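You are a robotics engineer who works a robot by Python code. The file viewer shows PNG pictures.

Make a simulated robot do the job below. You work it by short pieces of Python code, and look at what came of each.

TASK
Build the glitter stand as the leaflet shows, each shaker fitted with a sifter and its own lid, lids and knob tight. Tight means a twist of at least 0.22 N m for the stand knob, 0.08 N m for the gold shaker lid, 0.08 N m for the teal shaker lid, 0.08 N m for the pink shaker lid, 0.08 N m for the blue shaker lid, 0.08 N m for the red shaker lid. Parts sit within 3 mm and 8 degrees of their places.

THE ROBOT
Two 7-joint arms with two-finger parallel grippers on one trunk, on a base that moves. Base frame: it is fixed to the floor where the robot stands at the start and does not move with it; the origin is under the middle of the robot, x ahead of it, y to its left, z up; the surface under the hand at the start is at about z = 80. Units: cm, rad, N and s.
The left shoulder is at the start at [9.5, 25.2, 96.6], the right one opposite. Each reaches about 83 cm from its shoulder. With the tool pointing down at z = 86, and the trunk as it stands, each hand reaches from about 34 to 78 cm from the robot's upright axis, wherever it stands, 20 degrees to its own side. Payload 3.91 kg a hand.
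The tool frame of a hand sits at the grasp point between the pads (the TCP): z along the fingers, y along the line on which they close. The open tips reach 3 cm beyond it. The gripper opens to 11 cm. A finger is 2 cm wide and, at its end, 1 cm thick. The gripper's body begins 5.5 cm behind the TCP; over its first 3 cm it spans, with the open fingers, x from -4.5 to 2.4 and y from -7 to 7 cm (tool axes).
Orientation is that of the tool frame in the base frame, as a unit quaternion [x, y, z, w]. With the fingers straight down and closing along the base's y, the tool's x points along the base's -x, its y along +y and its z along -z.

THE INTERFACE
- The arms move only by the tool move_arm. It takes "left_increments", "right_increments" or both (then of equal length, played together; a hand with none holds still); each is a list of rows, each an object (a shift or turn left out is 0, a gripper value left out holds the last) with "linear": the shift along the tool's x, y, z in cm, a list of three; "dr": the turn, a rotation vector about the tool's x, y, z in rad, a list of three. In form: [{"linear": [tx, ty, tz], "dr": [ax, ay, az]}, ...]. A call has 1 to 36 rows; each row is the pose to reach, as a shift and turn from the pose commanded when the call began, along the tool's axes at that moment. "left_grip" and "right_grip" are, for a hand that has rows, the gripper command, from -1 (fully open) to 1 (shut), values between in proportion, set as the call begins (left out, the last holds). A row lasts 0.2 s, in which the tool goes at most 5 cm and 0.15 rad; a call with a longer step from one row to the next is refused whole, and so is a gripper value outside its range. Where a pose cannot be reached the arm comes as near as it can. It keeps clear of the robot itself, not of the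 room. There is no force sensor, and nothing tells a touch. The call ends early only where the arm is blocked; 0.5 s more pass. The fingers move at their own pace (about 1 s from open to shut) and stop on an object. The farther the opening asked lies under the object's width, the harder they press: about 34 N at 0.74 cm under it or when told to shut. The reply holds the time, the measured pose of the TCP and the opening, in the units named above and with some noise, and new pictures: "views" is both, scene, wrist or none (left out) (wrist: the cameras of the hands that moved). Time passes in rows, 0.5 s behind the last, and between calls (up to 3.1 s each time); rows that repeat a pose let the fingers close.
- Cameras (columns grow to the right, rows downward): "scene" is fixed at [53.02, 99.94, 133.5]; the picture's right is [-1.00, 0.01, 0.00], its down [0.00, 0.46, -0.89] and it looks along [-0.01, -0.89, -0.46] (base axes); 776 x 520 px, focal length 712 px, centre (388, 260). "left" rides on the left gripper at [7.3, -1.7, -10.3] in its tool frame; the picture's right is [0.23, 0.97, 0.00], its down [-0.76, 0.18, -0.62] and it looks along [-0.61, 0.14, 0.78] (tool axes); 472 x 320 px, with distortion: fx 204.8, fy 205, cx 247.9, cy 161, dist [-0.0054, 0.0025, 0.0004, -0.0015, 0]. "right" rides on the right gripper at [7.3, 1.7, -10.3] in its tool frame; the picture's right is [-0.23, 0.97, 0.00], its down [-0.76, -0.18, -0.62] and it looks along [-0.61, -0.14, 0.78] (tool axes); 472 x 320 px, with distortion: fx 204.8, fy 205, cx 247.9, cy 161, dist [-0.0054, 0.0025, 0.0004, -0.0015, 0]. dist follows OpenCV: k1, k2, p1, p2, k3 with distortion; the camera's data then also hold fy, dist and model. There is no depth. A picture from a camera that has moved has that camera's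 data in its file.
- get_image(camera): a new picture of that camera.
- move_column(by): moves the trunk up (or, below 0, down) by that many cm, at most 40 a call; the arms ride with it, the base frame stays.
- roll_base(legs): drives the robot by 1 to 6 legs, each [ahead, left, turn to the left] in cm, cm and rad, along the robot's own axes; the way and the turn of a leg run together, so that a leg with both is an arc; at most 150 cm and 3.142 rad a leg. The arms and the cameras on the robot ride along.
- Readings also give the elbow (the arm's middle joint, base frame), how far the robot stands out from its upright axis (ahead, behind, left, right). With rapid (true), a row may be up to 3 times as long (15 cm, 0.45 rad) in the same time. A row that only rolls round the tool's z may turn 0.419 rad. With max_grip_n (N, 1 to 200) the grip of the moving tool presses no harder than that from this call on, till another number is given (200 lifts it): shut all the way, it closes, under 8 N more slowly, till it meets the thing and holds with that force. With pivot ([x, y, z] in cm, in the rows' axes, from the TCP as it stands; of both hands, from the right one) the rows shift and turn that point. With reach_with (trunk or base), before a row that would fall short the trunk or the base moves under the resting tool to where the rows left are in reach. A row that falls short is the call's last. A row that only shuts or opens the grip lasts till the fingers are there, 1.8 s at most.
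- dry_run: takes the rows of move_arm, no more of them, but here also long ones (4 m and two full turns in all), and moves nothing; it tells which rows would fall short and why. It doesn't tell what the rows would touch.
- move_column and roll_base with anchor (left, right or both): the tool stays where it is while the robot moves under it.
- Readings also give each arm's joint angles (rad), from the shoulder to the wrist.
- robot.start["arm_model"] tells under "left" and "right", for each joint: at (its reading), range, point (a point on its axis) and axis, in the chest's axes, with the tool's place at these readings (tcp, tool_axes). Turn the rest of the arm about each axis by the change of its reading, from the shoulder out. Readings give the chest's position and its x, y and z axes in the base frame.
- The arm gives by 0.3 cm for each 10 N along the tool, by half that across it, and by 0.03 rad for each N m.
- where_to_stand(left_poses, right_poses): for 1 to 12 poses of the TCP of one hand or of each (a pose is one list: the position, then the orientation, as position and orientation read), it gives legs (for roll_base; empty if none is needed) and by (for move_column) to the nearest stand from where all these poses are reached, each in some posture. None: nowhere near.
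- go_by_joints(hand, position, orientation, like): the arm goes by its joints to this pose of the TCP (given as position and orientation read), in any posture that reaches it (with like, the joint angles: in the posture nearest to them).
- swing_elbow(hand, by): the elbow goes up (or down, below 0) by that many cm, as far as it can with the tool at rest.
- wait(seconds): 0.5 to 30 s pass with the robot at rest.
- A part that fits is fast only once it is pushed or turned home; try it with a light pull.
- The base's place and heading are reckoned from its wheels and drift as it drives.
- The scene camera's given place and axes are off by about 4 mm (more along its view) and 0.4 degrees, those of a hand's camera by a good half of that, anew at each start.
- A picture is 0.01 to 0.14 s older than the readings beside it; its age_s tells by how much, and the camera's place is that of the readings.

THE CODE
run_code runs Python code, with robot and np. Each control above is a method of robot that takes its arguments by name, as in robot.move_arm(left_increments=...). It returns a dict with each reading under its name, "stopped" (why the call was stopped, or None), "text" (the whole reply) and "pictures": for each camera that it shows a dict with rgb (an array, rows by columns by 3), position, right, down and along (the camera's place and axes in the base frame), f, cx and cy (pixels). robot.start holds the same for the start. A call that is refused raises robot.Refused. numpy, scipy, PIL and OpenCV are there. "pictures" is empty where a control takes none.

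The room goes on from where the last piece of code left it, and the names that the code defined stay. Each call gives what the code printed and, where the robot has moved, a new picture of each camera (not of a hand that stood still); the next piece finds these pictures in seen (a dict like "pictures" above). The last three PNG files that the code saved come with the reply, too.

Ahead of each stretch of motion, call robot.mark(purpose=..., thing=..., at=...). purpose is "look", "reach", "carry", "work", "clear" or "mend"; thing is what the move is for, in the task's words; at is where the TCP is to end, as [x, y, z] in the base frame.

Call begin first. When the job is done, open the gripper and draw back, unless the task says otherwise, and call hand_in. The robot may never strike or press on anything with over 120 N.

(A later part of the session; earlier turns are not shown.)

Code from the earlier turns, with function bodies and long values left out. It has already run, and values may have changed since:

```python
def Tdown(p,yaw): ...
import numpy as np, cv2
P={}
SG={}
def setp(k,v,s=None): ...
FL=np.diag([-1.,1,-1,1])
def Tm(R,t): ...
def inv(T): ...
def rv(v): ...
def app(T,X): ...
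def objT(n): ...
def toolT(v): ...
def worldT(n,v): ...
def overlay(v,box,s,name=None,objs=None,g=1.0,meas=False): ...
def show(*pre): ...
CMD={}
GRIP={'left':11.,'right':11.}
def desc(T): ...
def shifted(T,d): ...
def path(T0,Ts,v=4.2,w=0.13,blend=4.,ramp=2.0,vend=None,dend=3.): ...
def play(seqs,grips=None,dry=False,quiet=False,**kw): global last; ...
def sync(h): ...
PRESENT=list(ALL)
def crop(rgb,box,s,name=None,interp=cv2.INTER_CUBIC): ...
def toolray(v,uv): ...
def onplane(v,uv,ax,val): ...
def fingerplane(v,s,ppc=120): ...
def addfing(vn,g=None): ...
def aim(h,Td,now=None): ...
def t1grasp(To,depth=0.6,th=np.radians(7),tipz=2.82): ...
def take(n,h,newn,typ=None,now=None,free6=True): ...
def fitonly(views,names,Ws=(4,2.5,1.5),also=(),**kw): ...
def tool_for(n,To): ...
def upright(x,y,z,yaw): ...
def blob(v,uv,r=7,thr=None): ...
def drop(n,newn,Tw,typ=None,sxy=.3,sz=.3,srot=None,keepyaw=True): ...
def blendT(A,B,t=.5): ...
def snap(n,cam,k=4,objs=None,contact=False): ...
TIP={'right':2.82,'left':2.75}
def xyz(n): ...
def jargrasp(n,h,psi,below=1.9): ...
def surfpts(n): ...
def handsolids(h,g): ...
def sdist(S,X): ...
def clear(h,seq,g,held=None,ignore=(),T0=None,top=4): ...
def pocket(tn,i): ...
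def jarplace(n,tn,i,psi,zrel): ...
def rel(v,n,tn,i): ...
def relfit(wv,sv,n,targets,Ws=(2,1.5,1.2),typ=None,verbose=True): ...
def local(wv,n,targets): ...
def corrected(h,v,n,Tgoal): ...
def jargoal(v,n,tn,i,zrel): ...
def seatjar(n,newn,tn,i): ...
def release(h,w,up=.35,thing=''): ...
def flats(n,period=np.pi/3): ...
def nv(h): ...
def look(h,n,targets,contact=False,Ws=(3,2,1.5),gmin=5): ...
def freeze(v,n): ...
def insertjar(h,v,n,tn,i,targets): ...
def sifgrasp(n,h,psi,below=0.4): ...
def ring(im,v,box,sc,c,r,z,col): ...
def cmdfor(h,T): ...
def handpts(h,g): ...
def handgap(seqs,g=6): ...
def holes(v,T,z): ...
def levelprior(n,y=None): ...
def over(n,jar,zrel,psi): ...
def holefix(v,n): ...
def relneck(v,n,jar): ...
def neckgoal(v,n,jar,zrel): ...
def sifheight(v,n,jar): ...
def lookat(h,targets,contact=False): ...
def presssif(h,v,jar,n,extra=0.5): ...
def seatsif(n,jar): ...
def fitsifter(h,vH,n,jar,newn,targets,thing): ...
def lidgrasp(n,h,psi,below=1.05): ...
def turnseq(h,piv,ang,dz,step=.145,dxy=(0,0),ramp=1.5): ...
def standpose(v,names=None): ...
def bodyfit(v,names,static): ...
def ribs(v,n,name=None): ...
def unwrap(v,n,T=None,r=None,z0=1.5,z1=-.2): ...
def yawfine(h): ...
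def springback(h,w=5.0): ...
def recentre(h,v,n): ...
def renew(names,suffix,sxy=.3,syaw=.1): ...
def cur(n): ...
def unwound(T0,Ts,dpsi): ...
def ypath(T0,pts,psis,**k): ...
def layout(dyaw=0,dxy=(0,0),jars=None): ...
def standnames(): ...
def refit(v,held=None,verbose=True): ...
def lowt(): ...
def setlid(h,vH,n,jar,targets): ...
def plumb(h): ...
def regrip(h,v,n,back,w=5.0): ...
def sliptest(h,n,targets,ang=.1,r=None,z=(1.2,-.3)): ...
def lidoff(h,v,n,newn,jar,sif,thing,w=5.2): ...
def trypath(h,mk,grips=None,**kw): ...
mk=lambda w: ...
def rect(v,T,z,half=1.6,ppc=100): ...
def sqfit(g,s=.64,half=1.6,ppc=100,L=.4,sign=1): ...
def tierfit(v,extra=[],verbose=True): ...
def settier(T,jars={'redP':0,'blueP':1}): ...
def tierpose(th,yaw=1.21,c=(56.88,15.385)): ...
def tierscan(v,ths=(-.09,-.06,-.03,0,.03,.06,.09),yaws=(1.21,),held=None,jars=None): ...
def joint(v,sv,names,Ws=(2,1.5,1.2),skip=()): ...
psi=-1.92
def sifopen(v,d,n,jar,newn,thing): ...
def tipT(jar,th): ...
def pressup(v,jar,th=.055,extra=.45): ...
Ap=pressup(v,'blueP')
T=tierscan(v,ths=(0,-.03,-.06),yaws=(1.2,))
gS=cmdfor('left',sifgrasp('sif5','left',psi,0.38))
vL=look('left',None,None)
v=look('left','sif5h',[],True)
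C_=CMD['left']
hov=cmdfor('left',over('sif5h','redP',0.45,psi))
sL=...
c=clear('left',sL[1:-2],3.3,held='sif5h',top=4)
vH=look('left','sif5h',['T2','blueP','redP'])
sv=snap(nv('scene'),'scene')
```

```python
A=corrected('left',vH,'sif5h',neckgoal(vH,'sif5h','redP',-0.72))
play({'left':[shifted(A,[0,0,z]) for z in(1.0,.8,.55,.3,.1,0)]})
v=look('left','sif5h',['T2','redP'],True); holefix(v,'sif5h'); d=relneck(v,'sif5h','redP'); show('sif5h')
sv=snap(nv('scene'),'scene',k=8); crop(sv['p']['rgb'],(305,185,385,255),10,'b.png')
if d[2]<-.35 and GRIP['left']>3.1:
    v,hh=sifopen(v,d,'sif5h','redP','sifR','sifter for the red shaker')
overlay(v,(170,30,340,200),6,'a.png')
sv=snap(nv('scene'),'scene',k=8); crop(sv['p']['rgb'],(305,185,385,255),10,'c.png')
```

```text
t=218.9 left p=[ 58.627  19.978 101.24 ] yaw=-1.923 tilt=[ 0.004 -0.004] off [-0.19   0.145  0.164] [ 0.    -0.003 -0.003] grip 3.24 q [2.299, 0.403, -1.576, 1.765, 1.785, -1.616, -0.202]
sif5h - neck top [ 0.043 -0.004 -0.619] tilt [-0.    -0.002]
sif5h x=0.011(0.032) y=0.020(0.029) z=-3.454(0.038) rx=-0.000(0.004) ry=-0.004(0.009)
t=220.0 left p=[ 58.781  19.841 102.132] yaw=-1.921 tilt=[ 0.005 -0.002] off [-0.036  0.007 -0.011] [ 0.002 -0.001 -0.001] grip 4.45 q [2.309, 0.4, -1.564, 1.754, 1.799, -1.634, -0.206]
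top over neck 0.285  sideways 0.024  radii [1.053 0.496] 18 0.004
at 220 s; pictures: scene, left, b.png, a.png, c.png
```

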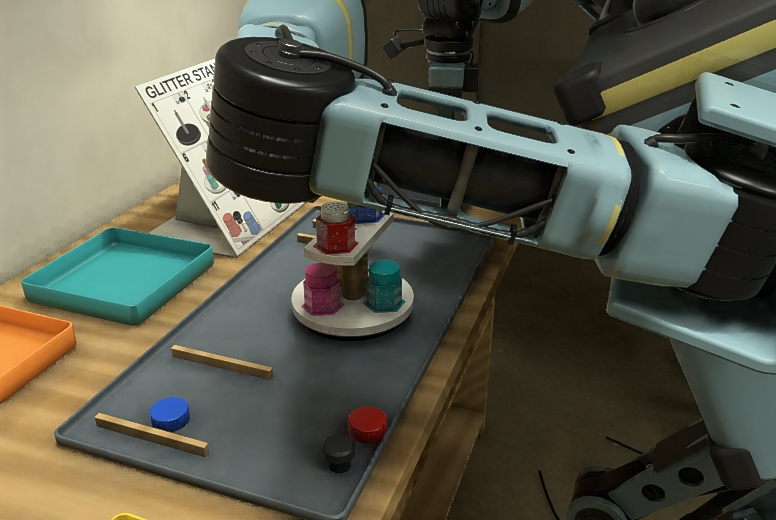

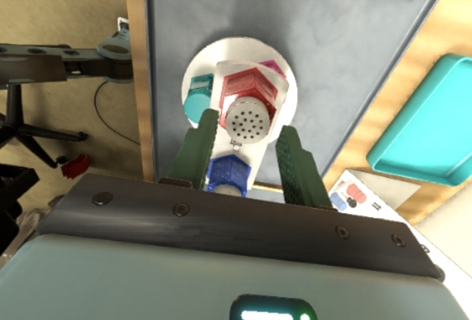

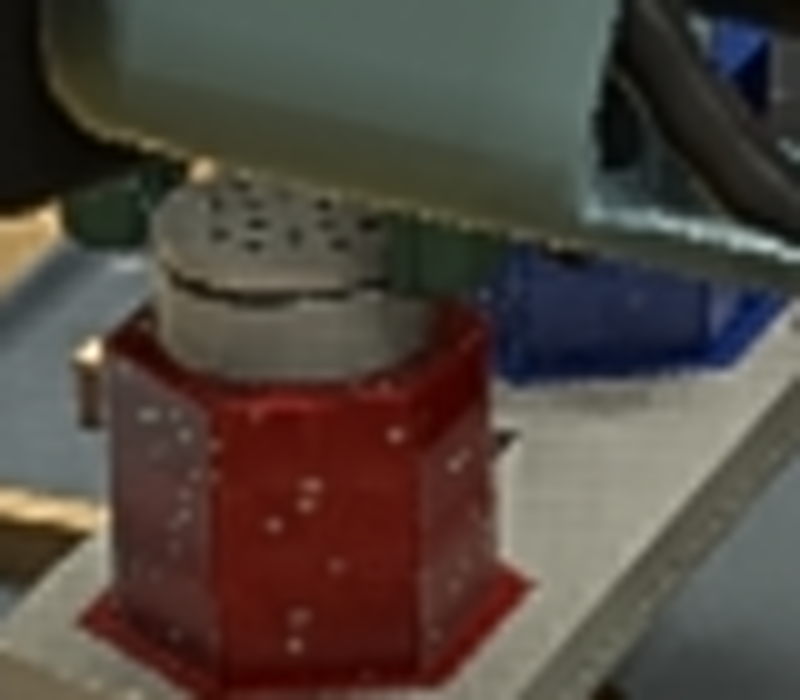

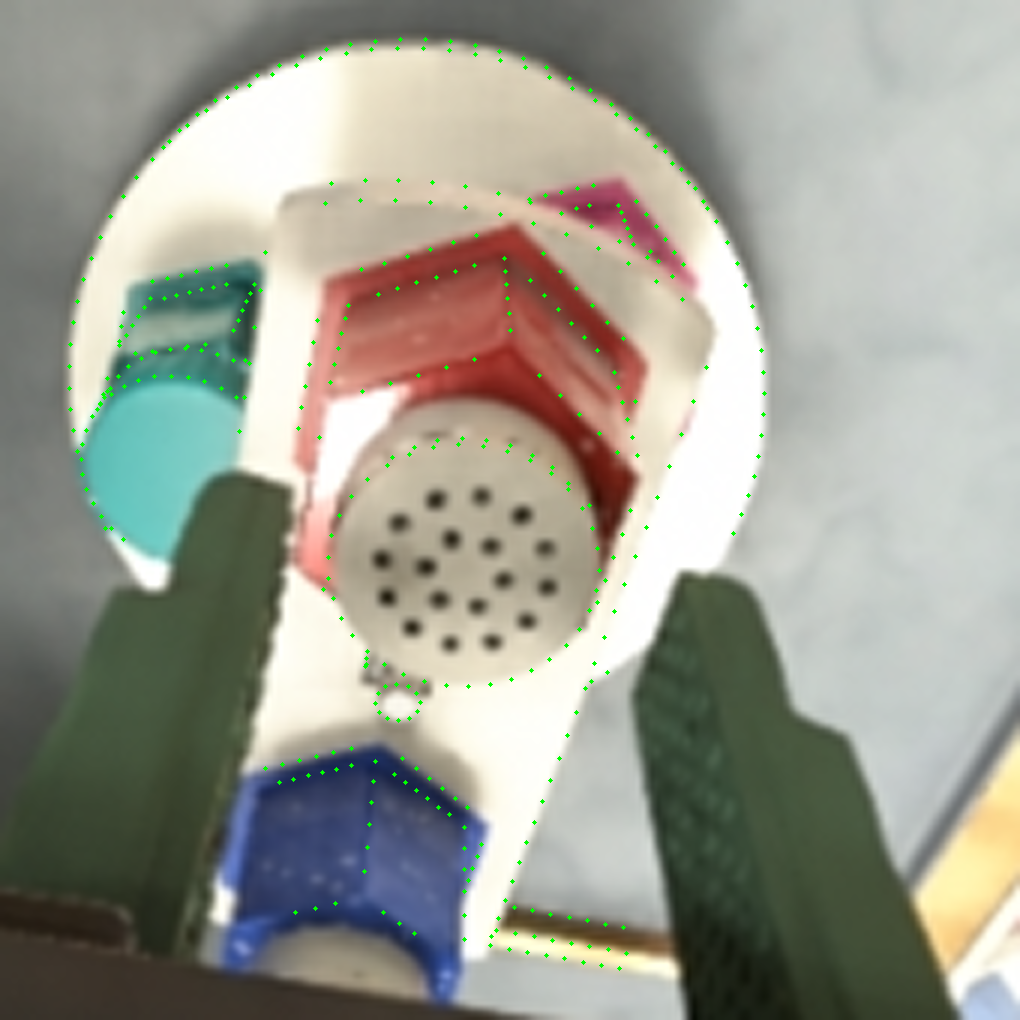

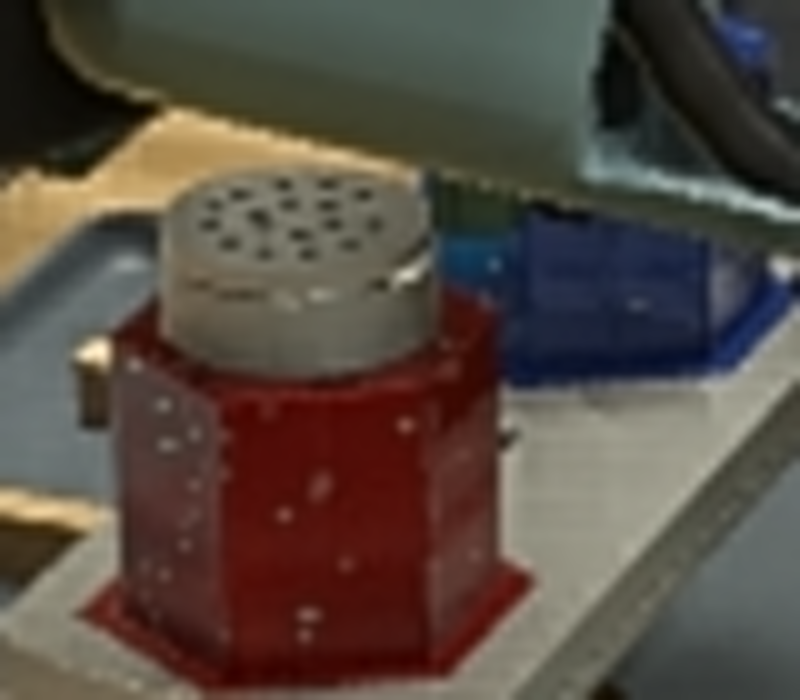

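```python
Ap=pressup(v,'redP',th=.065,extra=.45)
v=look('left',None,None,True); T=tierscan(v,ths=(.05,.075,.1),yaws=(1.2,))
v['objs']=[m for m in v['objs'] if m not in('sifB','sifR')]; v['blocks']=[]
fitonly([v['n']],['redP','T2','blueP'],Ws=(2,1.5,1.2),gmin=5); show('redP','T2')
print('TCP in the jar frame',(app(inv(objT('redP')),toolT(v)[:3,3])-[0,0,P['j.h']]).round(3))
sv=snap(nv('scene'),'scene',k=8); crop(sv['p']['rgb'],(295,170,405,280),8,'c.png')
overlay(v,(170,30,340,200),6,'a.png')
```

```text
t=221.9 left p=[ 58.878  20.512 101.227] yaw=-1.921 tilt=[-0.065  0.026] off [-0.063  0.102  0.322] [-0.003  0.002 -0.001] grip 1.03 q [2.271, 0.461, -1.543, 1.799, 1.785, -1.573, -0.218]
start (0.075, 1.2) score 50 T2 [56.926 15.409 93.543] yaw 1.202 dip to red 0.087 side 0.001
redP x=58.602(0.035) y=19.799(0.047) z=92.420(0.056) rx=-0.079(0.009) ry=0.024(0.008) yaw=1.709(0.016)
T2 x=56.939(0.022) y=15.410(0.024) z=93.534(0.054) rx=-0.085(0.014) ry=0.031(0.017) yaw=1.202(0.004)
TCP in the jar frame [-0.046 -0.039  3.186]
at 222 s; pictures: scene, left, c.png, a.png
```

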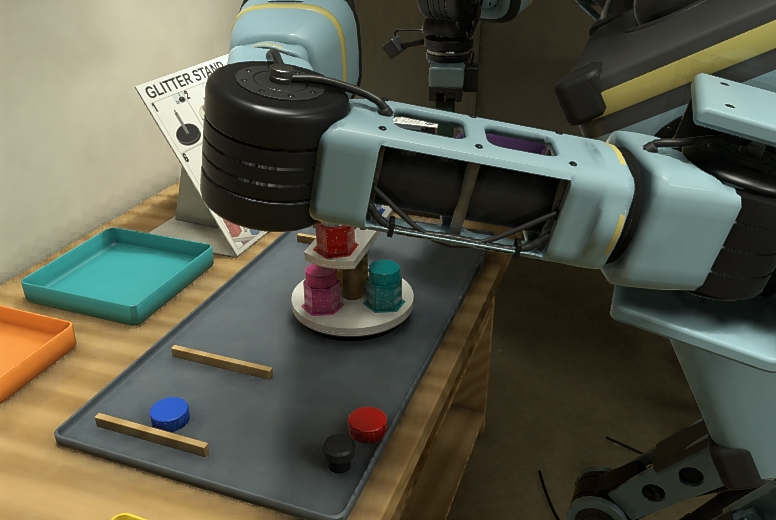

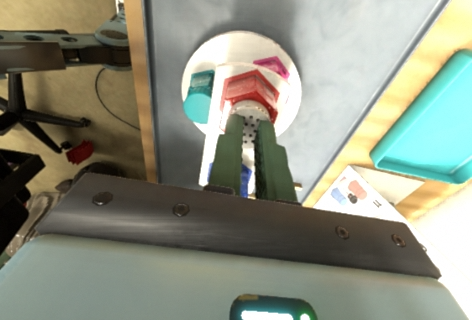

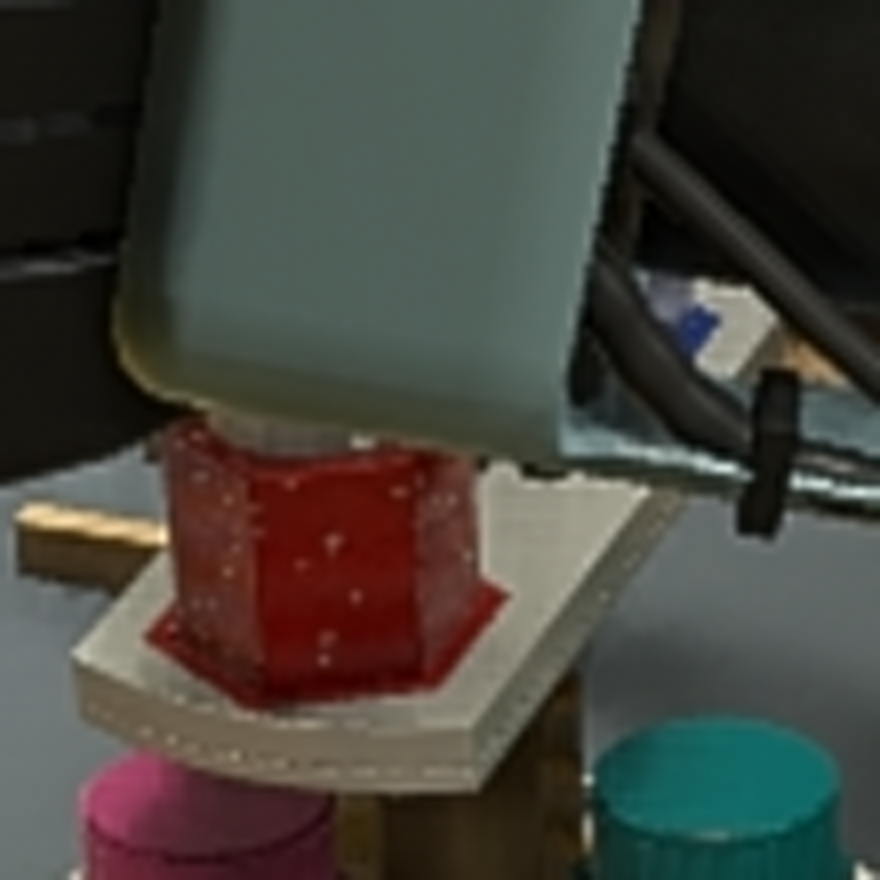

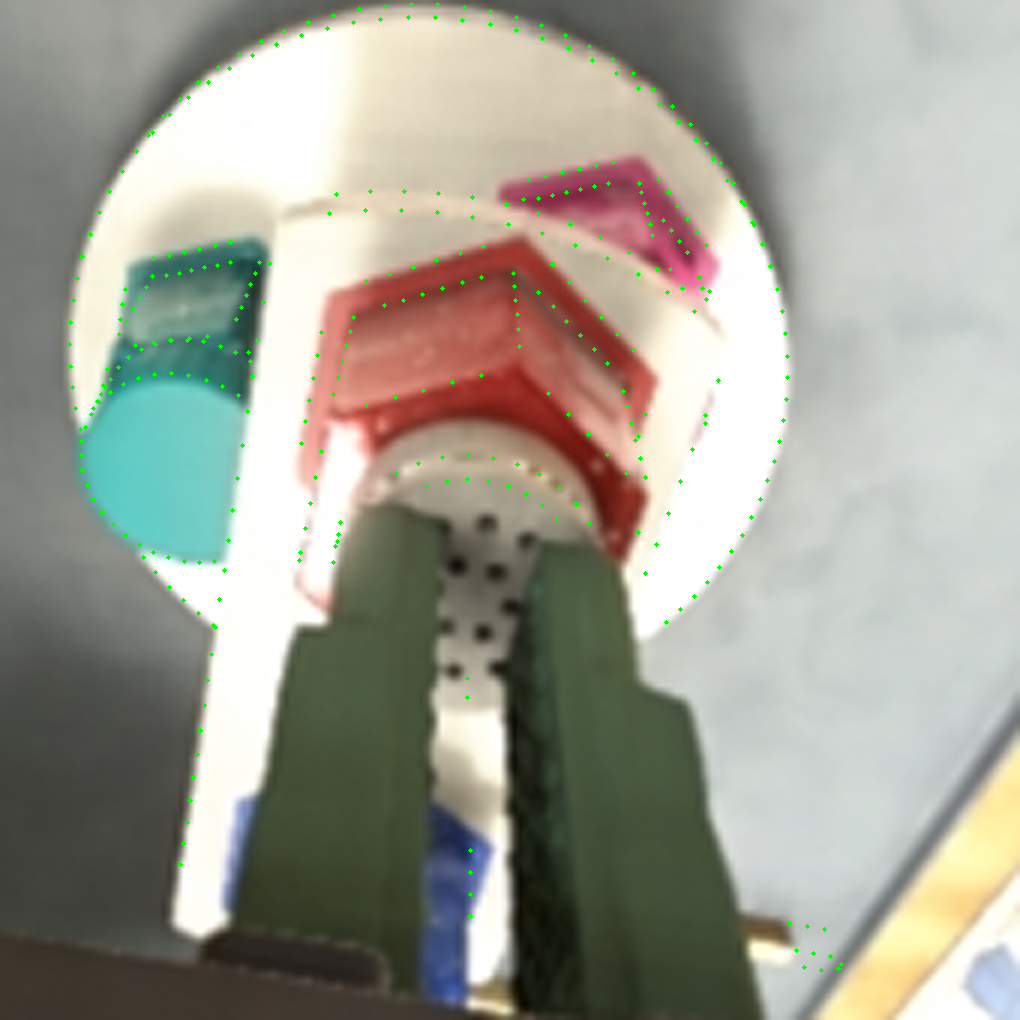

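```python
settier(upright(56.9,15.375,93.47,1.2))
robot.mark(purpose='clear',thing='sifter for the red shaker',at=(Ap[:3,3]+[0,0,1.6]).round(1).tolist())
play({'left':[tipT('redP',.04)@shifted(Ap,[0,0,.1]),shifted(Ap,[0,0,.8]),shifted(Ap,[0,0,1.6])]})
v=look('left',None,None); T=tierscan(v,ths=(0,.03,.06),yaws=(1.2,)); seatsif('sifB','blueP'); seatsif('sifR','redP')
sv=snap(nv('scene'),'scene',k=8); overlay(sv,(295,150,405,280),8,'c.png')
psiL=-.3; gL=cmdfor('left',lidgrasp('redL','left',psiL)); C_=CMD['left']
sL=path(C_,[Tdown([57.3,27.5,103],psi+.45),Tdown(gL[:3,3]+[0,0,4.5],psiL),gL],blend=[4,2.5],v=3.6,w=.14,vend=1.0,dend=2.5)
c=clear('left',sL,5.2,top=4); print(len(sL),c)
r=play({'left':sL},dry=True); print(r['text'] if isinstance(r,dict) else r)
```

```text
t=222.9 left p=[ 58.533  19.983 103.219] yaw=-1.921 tilt=[-0.003 -0.001] off [-0.205  0.102  0.014] [-0.001 -0.002 -0.001] grip 1.02 q [2.316, 0.403, -1.539, 1.754, 1.813, -1.651, -0.202]
start (0, 1.2) score 49 T2 [56.897 15.363 93.47 ] yaw 1.201 dip to red 0.001 side 0.001
17 [(0.45, 'knob', 'fing', 16), (0.51, 'redL', 'tip', 16), (1.67, 'sifR', 'tip', 1), (1.96, 'redP', 'tip', 1)]
every row is in reach
at 223 s; pictures: scene, left, c.png
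```

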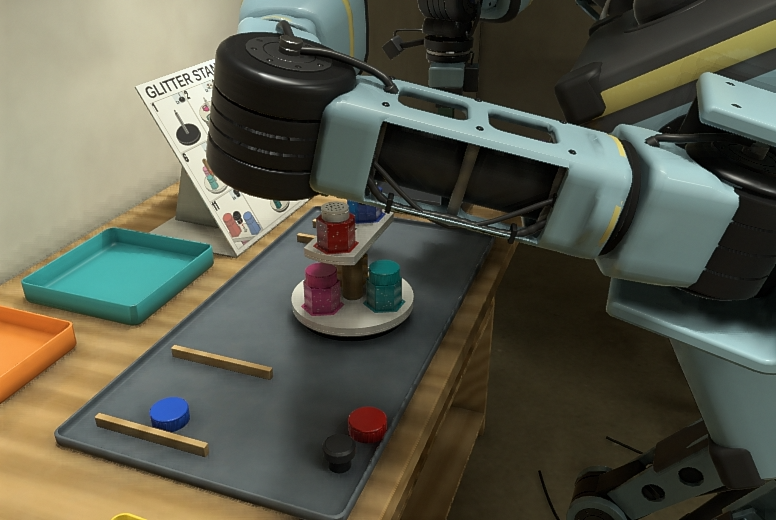

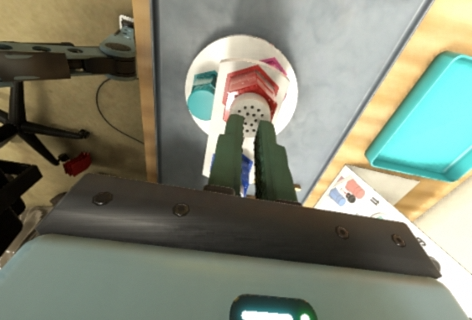

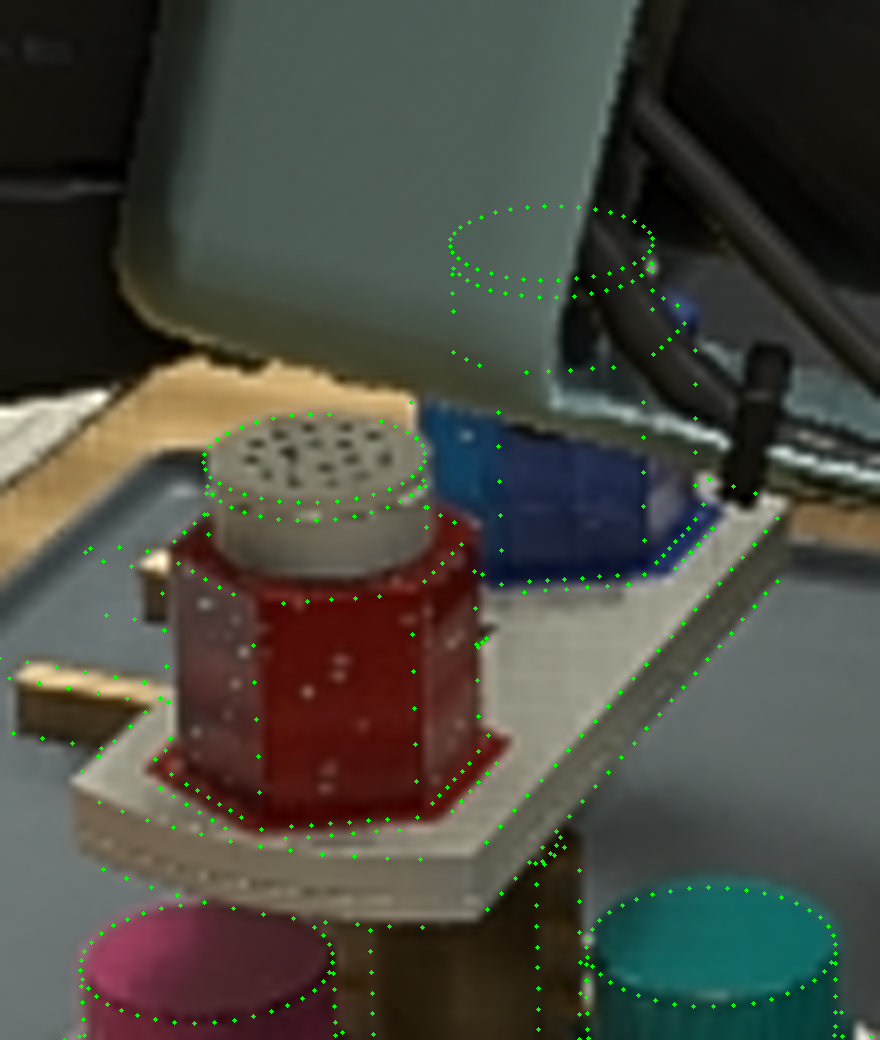

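```python
robot.mark(purpose='reach',thing='red shaker lid',at=gL[:3,3].round(1).tolist())
play({'left':sL},{'left':5.2},max_grip_n=8)
vL=look('left',None,None); fitonly([vL['n']],['redL'],Ws=(2.5,1.5,1.2),gmin=5); show('redL'); print(desc(inv(toolT(vL)@FL)@objT('redL')))
overlay(vL,(100,20,400,200),4,'a.png')
```

```text
t=226.5 left p=[54.346 40.006 84.172] yaw=-0.305 tilt=[-0.003  0.003] off [-0.228  0.068  0.037] [-0.003  0.003 -0.005] grip 5.25 q [2.105, 1.016, -1.909, 2.351, 1.36, -1.337, 1.407]
redL x=54.482(0.026) y=39.951(0.026)
p=[ 0.098  0.041 -3.307] yaw=-2.837 tilt=[-0.003  0.002]
at 227 s; pictures: scene, left, a.png
```

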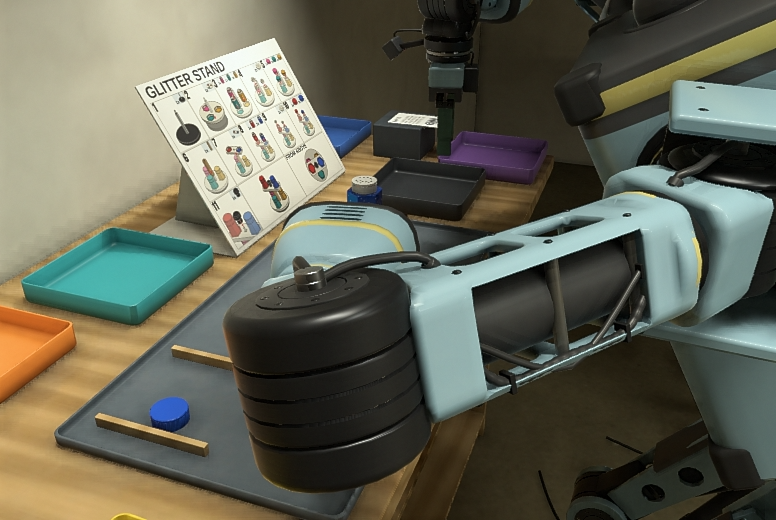

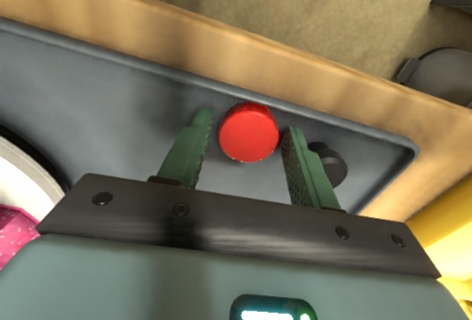

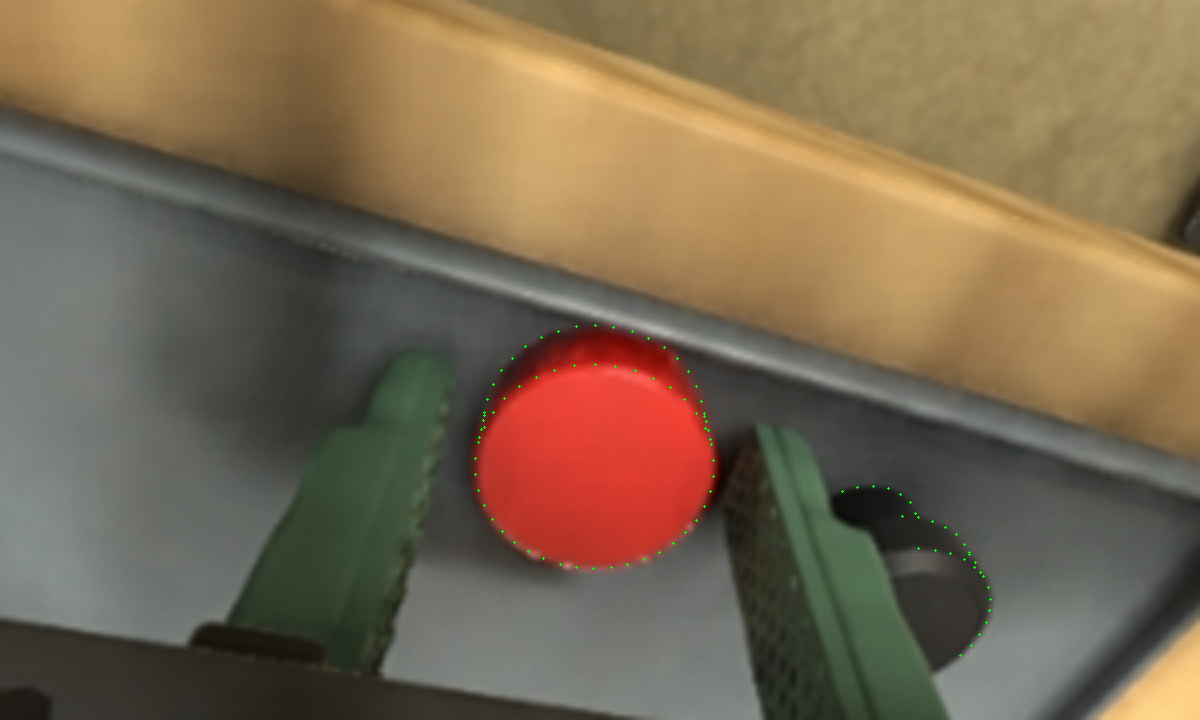

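```python
C_=CMD['left']; dv=(C_@FL)[:3,:3]@np.array([.09,.03,0])
play({'left':[shifted(C_,dv)]},{'left':0},max_grip_n=8)
take('redL','left','redLh',now=shifted(toolT(vL),dv)); levelprior('redLh',0.02)
v=look('left','redLh',[],True); show('redLh'); overlay(v,(190,70,310,180),7,'b.png')
assert 3.9<GRIP['left']<4.3
psiH=1.08; C_=CMD['left']; hov=cmdfor('left',over('redLh','redP',0.72,psiH))
sL=path(C_,[shifted(C_,[0,0,3.5]),Tdown([57.3,27.5,102.9],psiH-.4),shifted(hov,[-.2,1.2,1.2]),hov],blend=[2.5,4,1.2],v=3.2,w=.14,ramp=2.5,vend=.8,dend=1.5)
c=clear('left',sL[1:-2],4.1,held='redLh',top=4); print(len(sL),c)
r=play({'left':sL},dry=True); print(r['text'] if isinstance(r,dict) else r)
assert c[0][0]>.55
robot.mark(purpose='carry',thing='red shaker lid',at=(hov[:3,3]-[0,0,1.45]).round(1).tolist())
play({'left':sL})
vH=look('left','redLh',['T2','blueP','redP']); fitonly([vH['n']],['redLh','redP'],Ws=(2,1.5,1.2),gmin=5); local(vH['n'],'redLh',['redP']); show('redLh','redP'); relneck(vH,'redLh','redP')
overlay(vH,(170,10,340,180),6,'a.png',meas=True)
sv=snap(nv('scene'),'scene'); overlay(sv,(295,150,405,280),8,'c.png')
```

```text
t=227.7 left p=[54.402 39.846 84.063] yaw=-0.299 tilt=[-0.003  0.002] off [-0.267 -0.093 -0.072] [-0.003  0.002  0.001] grip 4.13 q [2.105, 1.016, -1.908, 2.346, 1.361, -1.337, 1.407]
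redLh x=-0.025(0.027) y=0.007(0.020) z=-3.304(0.035) rx=-0.000(0.004) ry=-0.003(0.008)
16 [(0.85, 'sifR', 'held', 12), (1.1, 'knob', 'tip', 0), (1.15, 'redP', 'held', 12), (4.17, 'T2', 'held', 7)]
every row is in reach
t=231.2 left p=[ 58.639  19.946 102.505] yaw=1.076 tilt=[-0.002  0.002] off [-0.12   0.072  0.101] [ 0.001  0.    -0.004] grip 4.1 q [2.459, 0.396, -1.716, 1.754, 1.915, -1.515, 2.754]
redLh x=-0.039(0.027) y=0.029(0.022) z=-3.315(0.035) rx=0.000(0.004) ry=-0.003(0.008)
redP x=58.616(0.037) y=19.846(0.046) z=92.772(0.057) rx=-0.004(0.010) ry=-0.007(0.009) yaw=1.752(0.015)
redLh - neck top [0.066 0.064 0.764] tilt [0.001 0.   ]
at 231 s; pictures: scene, left, b.png, a.png, c.png
```

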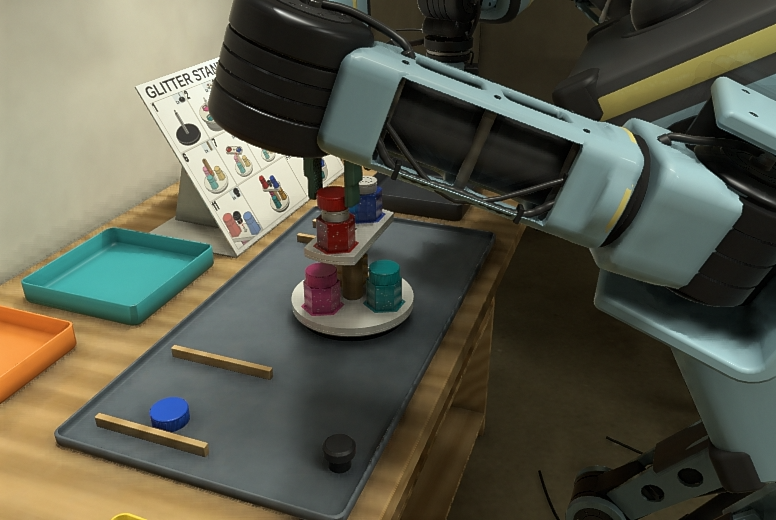

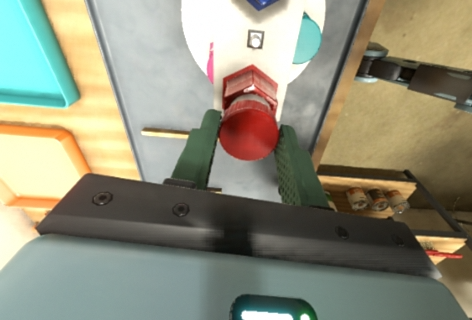

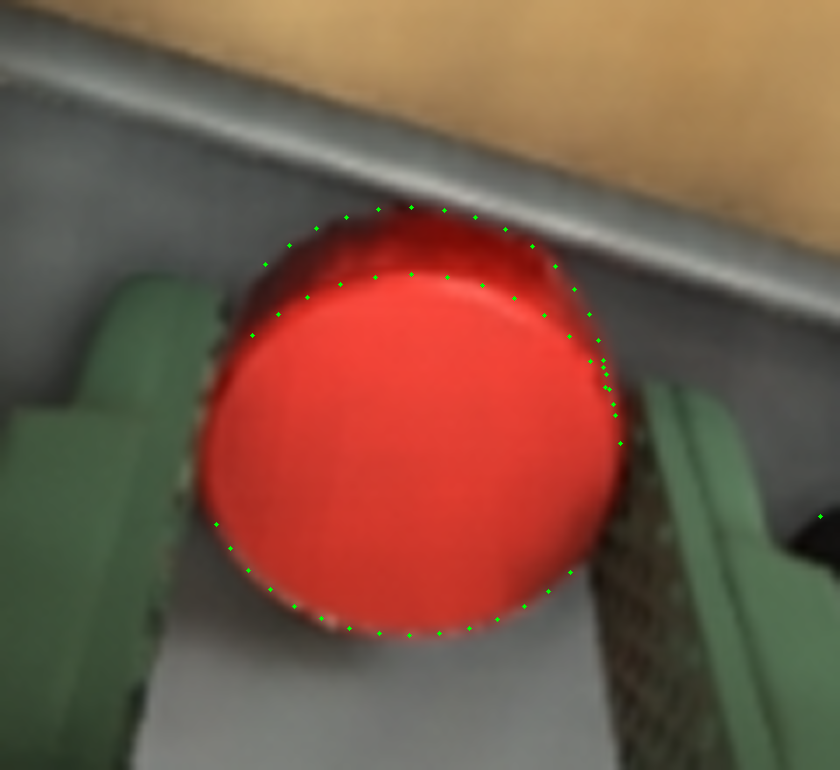

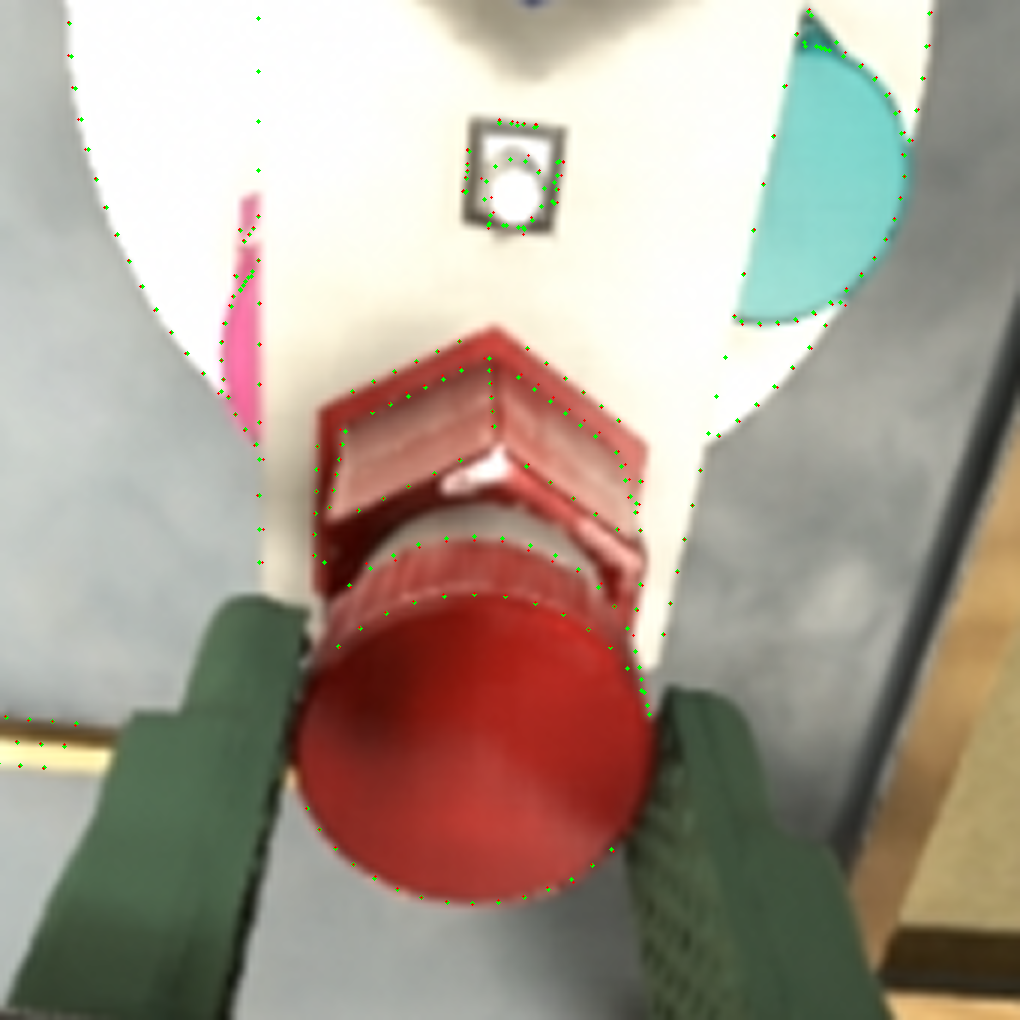

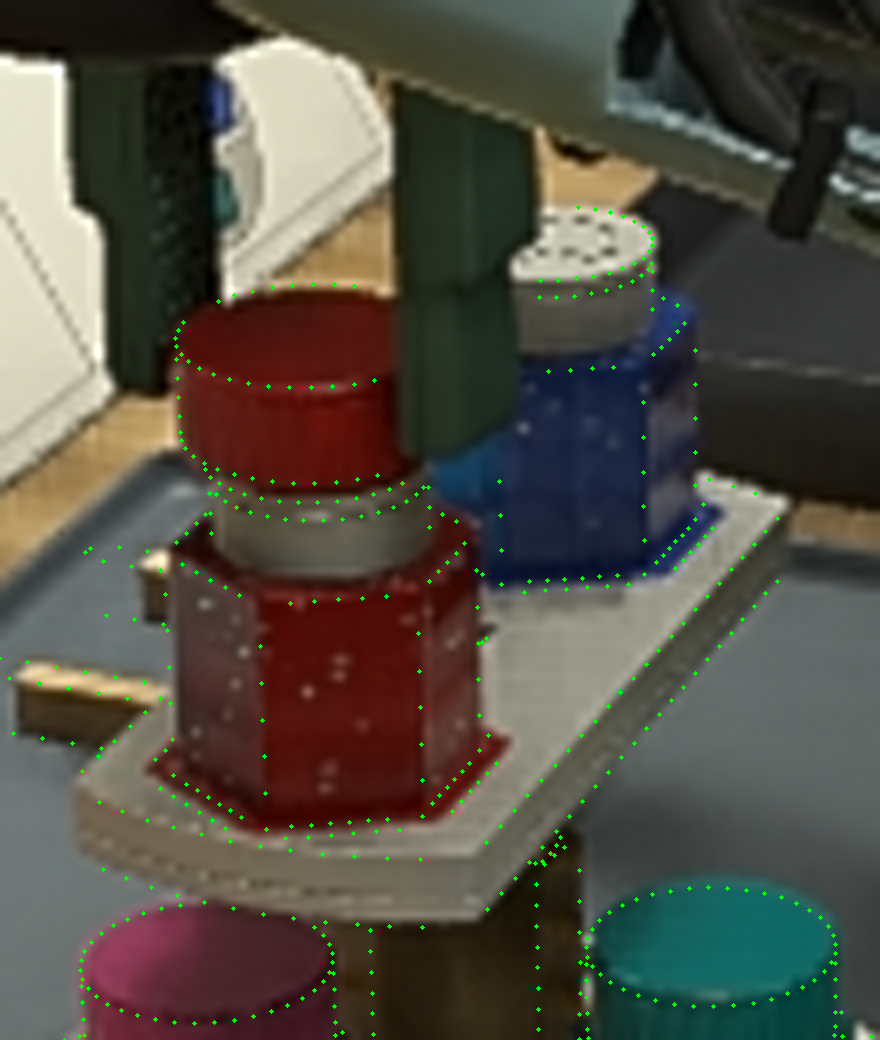

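```python
def necktop(jar): return app(objT(jar),[0,0,P['j.h']])
def relneck2(v,n,jar):
    T=worldT(n,v); Tj=objT(jar); d=T[:3,3]-necktop(jar); print(n,'- neck top',d.round(3),'lid tilt',np.array([-T[1,2],T[0,2]]).round(3),'jar tilt',np.array([-Tj[1,2],Tj[0,2]]).round(3)); return d
def setlid2(vH,n,jar,z=-.78):
    T=worldT(n,vH); A=corrected('left',vH,n,upright(*(necktop(jar)+[0,0,z]),np.arctan2(T[1,0],T[0,0])))
    play({'left':[shifted(A,[0,0,z]) for z in(1.3,1.05,.75,.45,.2,0)]})
def upcheck(n,jar,contact=True,ths=(-.04,0,.04),yaws=(1.2,),scene=True):
    v=look('left',n,[],contact); tierscan(v,ths=ths,yaws=yaws)
    for s,j in(('sifR','redP'),('sifB','blueP')):
        if s in PRESENT:
            for a,x in zip('xyz',app(objT(j),[0,0,P['j.h']+.3-P['s.h']])): setp(s+'.'+a,x,.05)
    sv=snap(nv('scene'),'scene',k=6); v['blocks']=[]
    joint(v,sv,['T2','redP','blueP']); T=objT('T2'); print('T2',T[:3,3].round(3),'yaw %.3f dip to red %.3f side %.3f'%(P['T2.yaw'],-T[2,0],-T[2,1]),'jar yaw - pocket %.3f'%(P[jar+'.yaw']-P['T2.yaw']-np.pi/6))
    show(n); d=relneck2(v,n,jar); overlay(v,(170,10,340,180),6,'a.png'); overlay(sv,(295,150,405,280),8,'c.png'); return v,sv,d
relneck2(vH,'redLh','redP'); setlid2(vH,'redLh','redP'); SG['redLh.z']=.1
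v,sv,d=upcheck('redLh','redP')
```

```text
redLh - neck top [0.108 0.044 0.764] lid tilt [0.001 0.   ] jar tilt [-0.004 -0.007]
t=232.6 left p=[ 58.588  19.853 100.969] yaw=1.076 tilt=[-0.003  0.001] off [-0.063  0.018  0.109] [ 0.001 -0.001 -0.004] grip 4.1 q [2.436, 0.398, -1.726, 1.772, 1.89, -1.492, 2.768]
start (0, 1.2) score 43 T2 [56.87  15.385 93.453] yaw 1.207 dip to red 0.004 side 0.002
T2 [56.87  15.373 93.51 ] yaw 1.208 dip to red 0.007 side -0.002 jar yaw - pocket -0.014
redLh x=-0.067(0.037) y=0.023(0.021) z=-3.284(0.060) rx=0.000(0.004) ry=-0.001(0.008)
redLh - neck top [ 0.015 -0.035 -0.714] lid tilt [-0.002  0.   ] jar tilt [-0.005 -0.005]
at 233 s; pictures: scene, left, a.png, c.png
```

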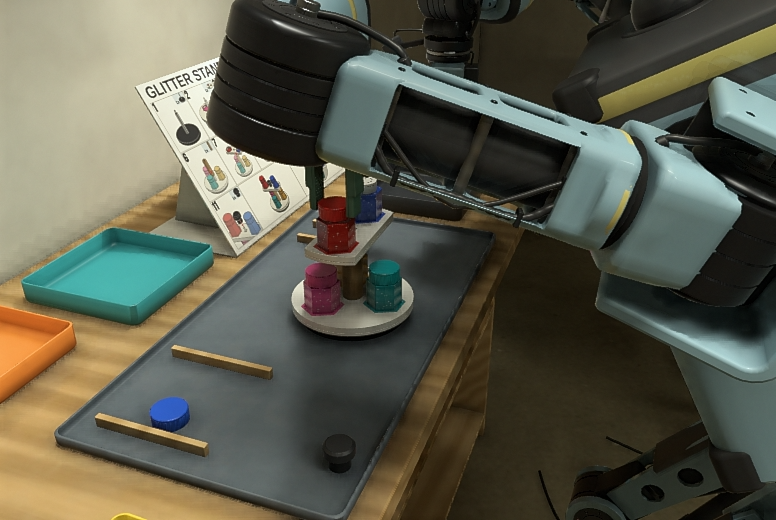

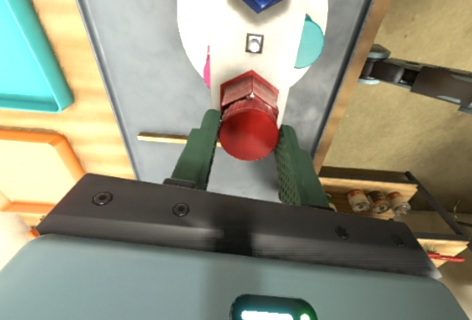

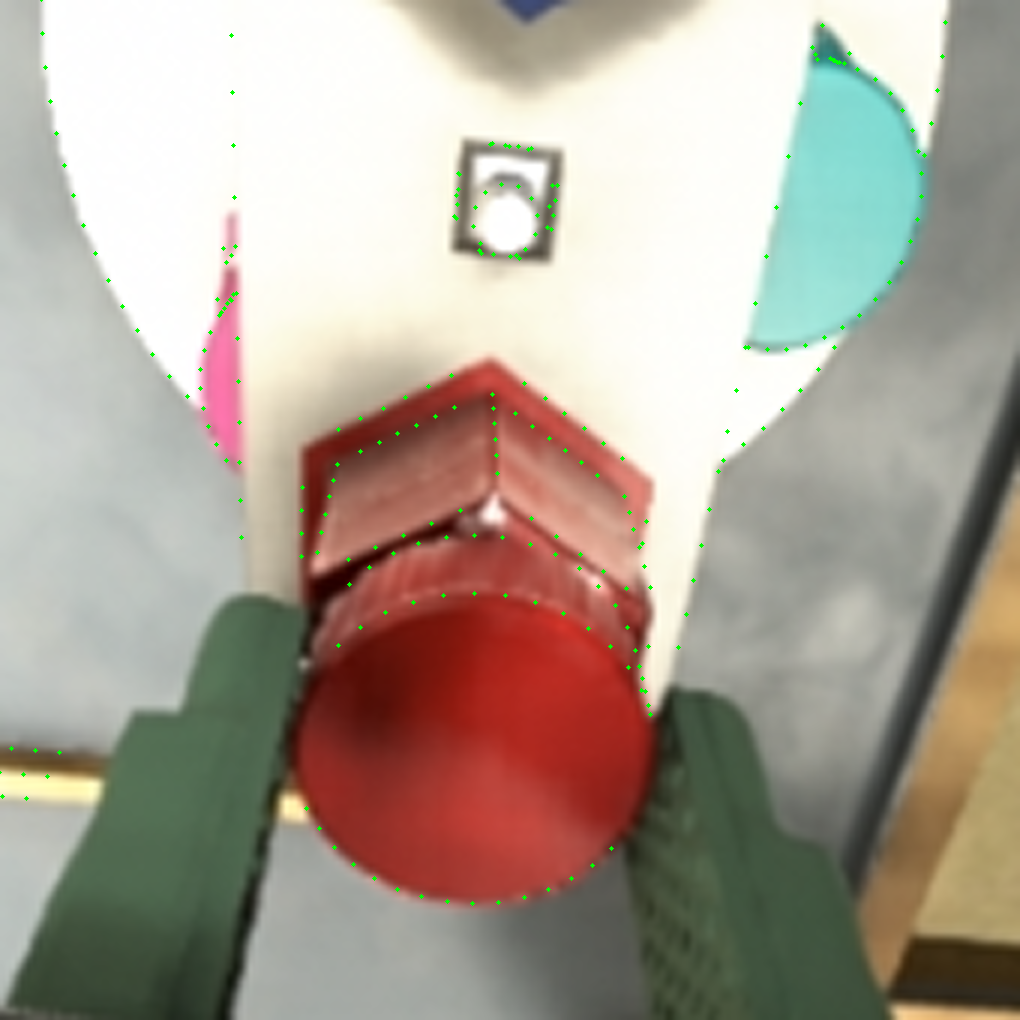

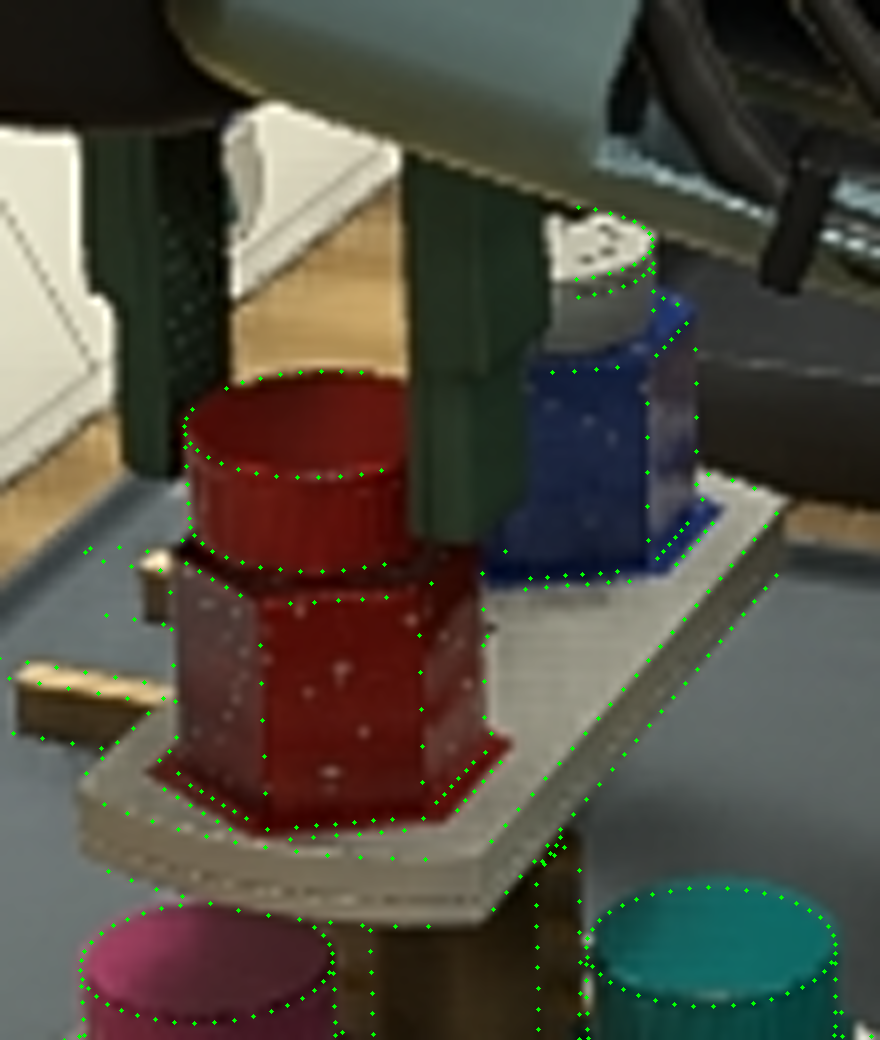

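```python
def turnseq2(h,piv,ang,dz,step=.28,dxy=(0,0),ramp=1.5,u0=.2,u1=.85):
    C_=CMD[h]; c=app(C_,piv); n=int(np.ceil(abs(ang)/step+ramp)); vel=1/(n-ramp); out=[]
    for k in range(1,n+1):
        u=vel*k*k/(2*ramp) if k<ramp else (1-vel*(n-k)**2/(2*ramp) if k>n-ramp else vel*(k-ramp/2))
        R=rv([0,0,-ang*u]); w=np.clip((u-u0)/(u1-u0),0,1); out.append(Tm(R,c-R@c+[dxy[0]*w,dxy[1]*w,-dz*u])@C_)
    return out
dy=1.143-P['T2.yaw']; ym=(1.143+P['T2.yaw'])/2; dxy=4.81*dy*np.array([-np.sin(ym),np.cos(ym)]); print(dxy)
sL=turnseq2('left',FL[:3,:3]@xyz('redLh'),5.55,.3,dxy=dxy); print(len(sL),clear('left',sL,4.1,ignore=('redP','sifR'),top=3))
robot.mark(purpose='work',thing='red shaker lid (screw tight)',at=sL[-1][:3,3].round(1).tolist())
play({'left':sL})
v,sv,d=upcheck('redLh','redP',yaws=(1.2,1.17,1.14),ths=(-.03,0,.03))
```

```text
[ 0.291 -0.121]
22 [(3.24, 'base_b', 'tip', 18), (3.89, 'blueP', 'tip', 7), (4.21, 'T2', 'tip', 21)]
t=237.4 left p=[ 58.681  19.806 100.652] yaw=1.812 tilt=[-0.003 -0.006] off [-0.205  0.071  0.092] [ 0.001 -0.005 -0.001] grip 4.1 q [2.135, 0.393, -1.395, 1.77, 1.662, -1.754, -2.726]
start (0, 1.2) score 52 T2 [56.88  15.4   93.447] yaw 1.162 dip to red 0.007 side -0.002
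T2 [56.874 15.402 93.443] yaw 1.161 dip to red 0.003 side -0.000 jar yaw - pocket -0.016
redLh x=-0.082(0.037) y=-0.006(0.022) z=-3.227(0.058) rx=0.000(0.004) ry=-0.003(0.008)
redLh - neck top [ 0.024 -0.037 -0.918] lid tilt [ 0.001 -0.006] jar tilt [-0.003  0.002]
at 237 s; pictures: scene, left, a.png, c.png
```

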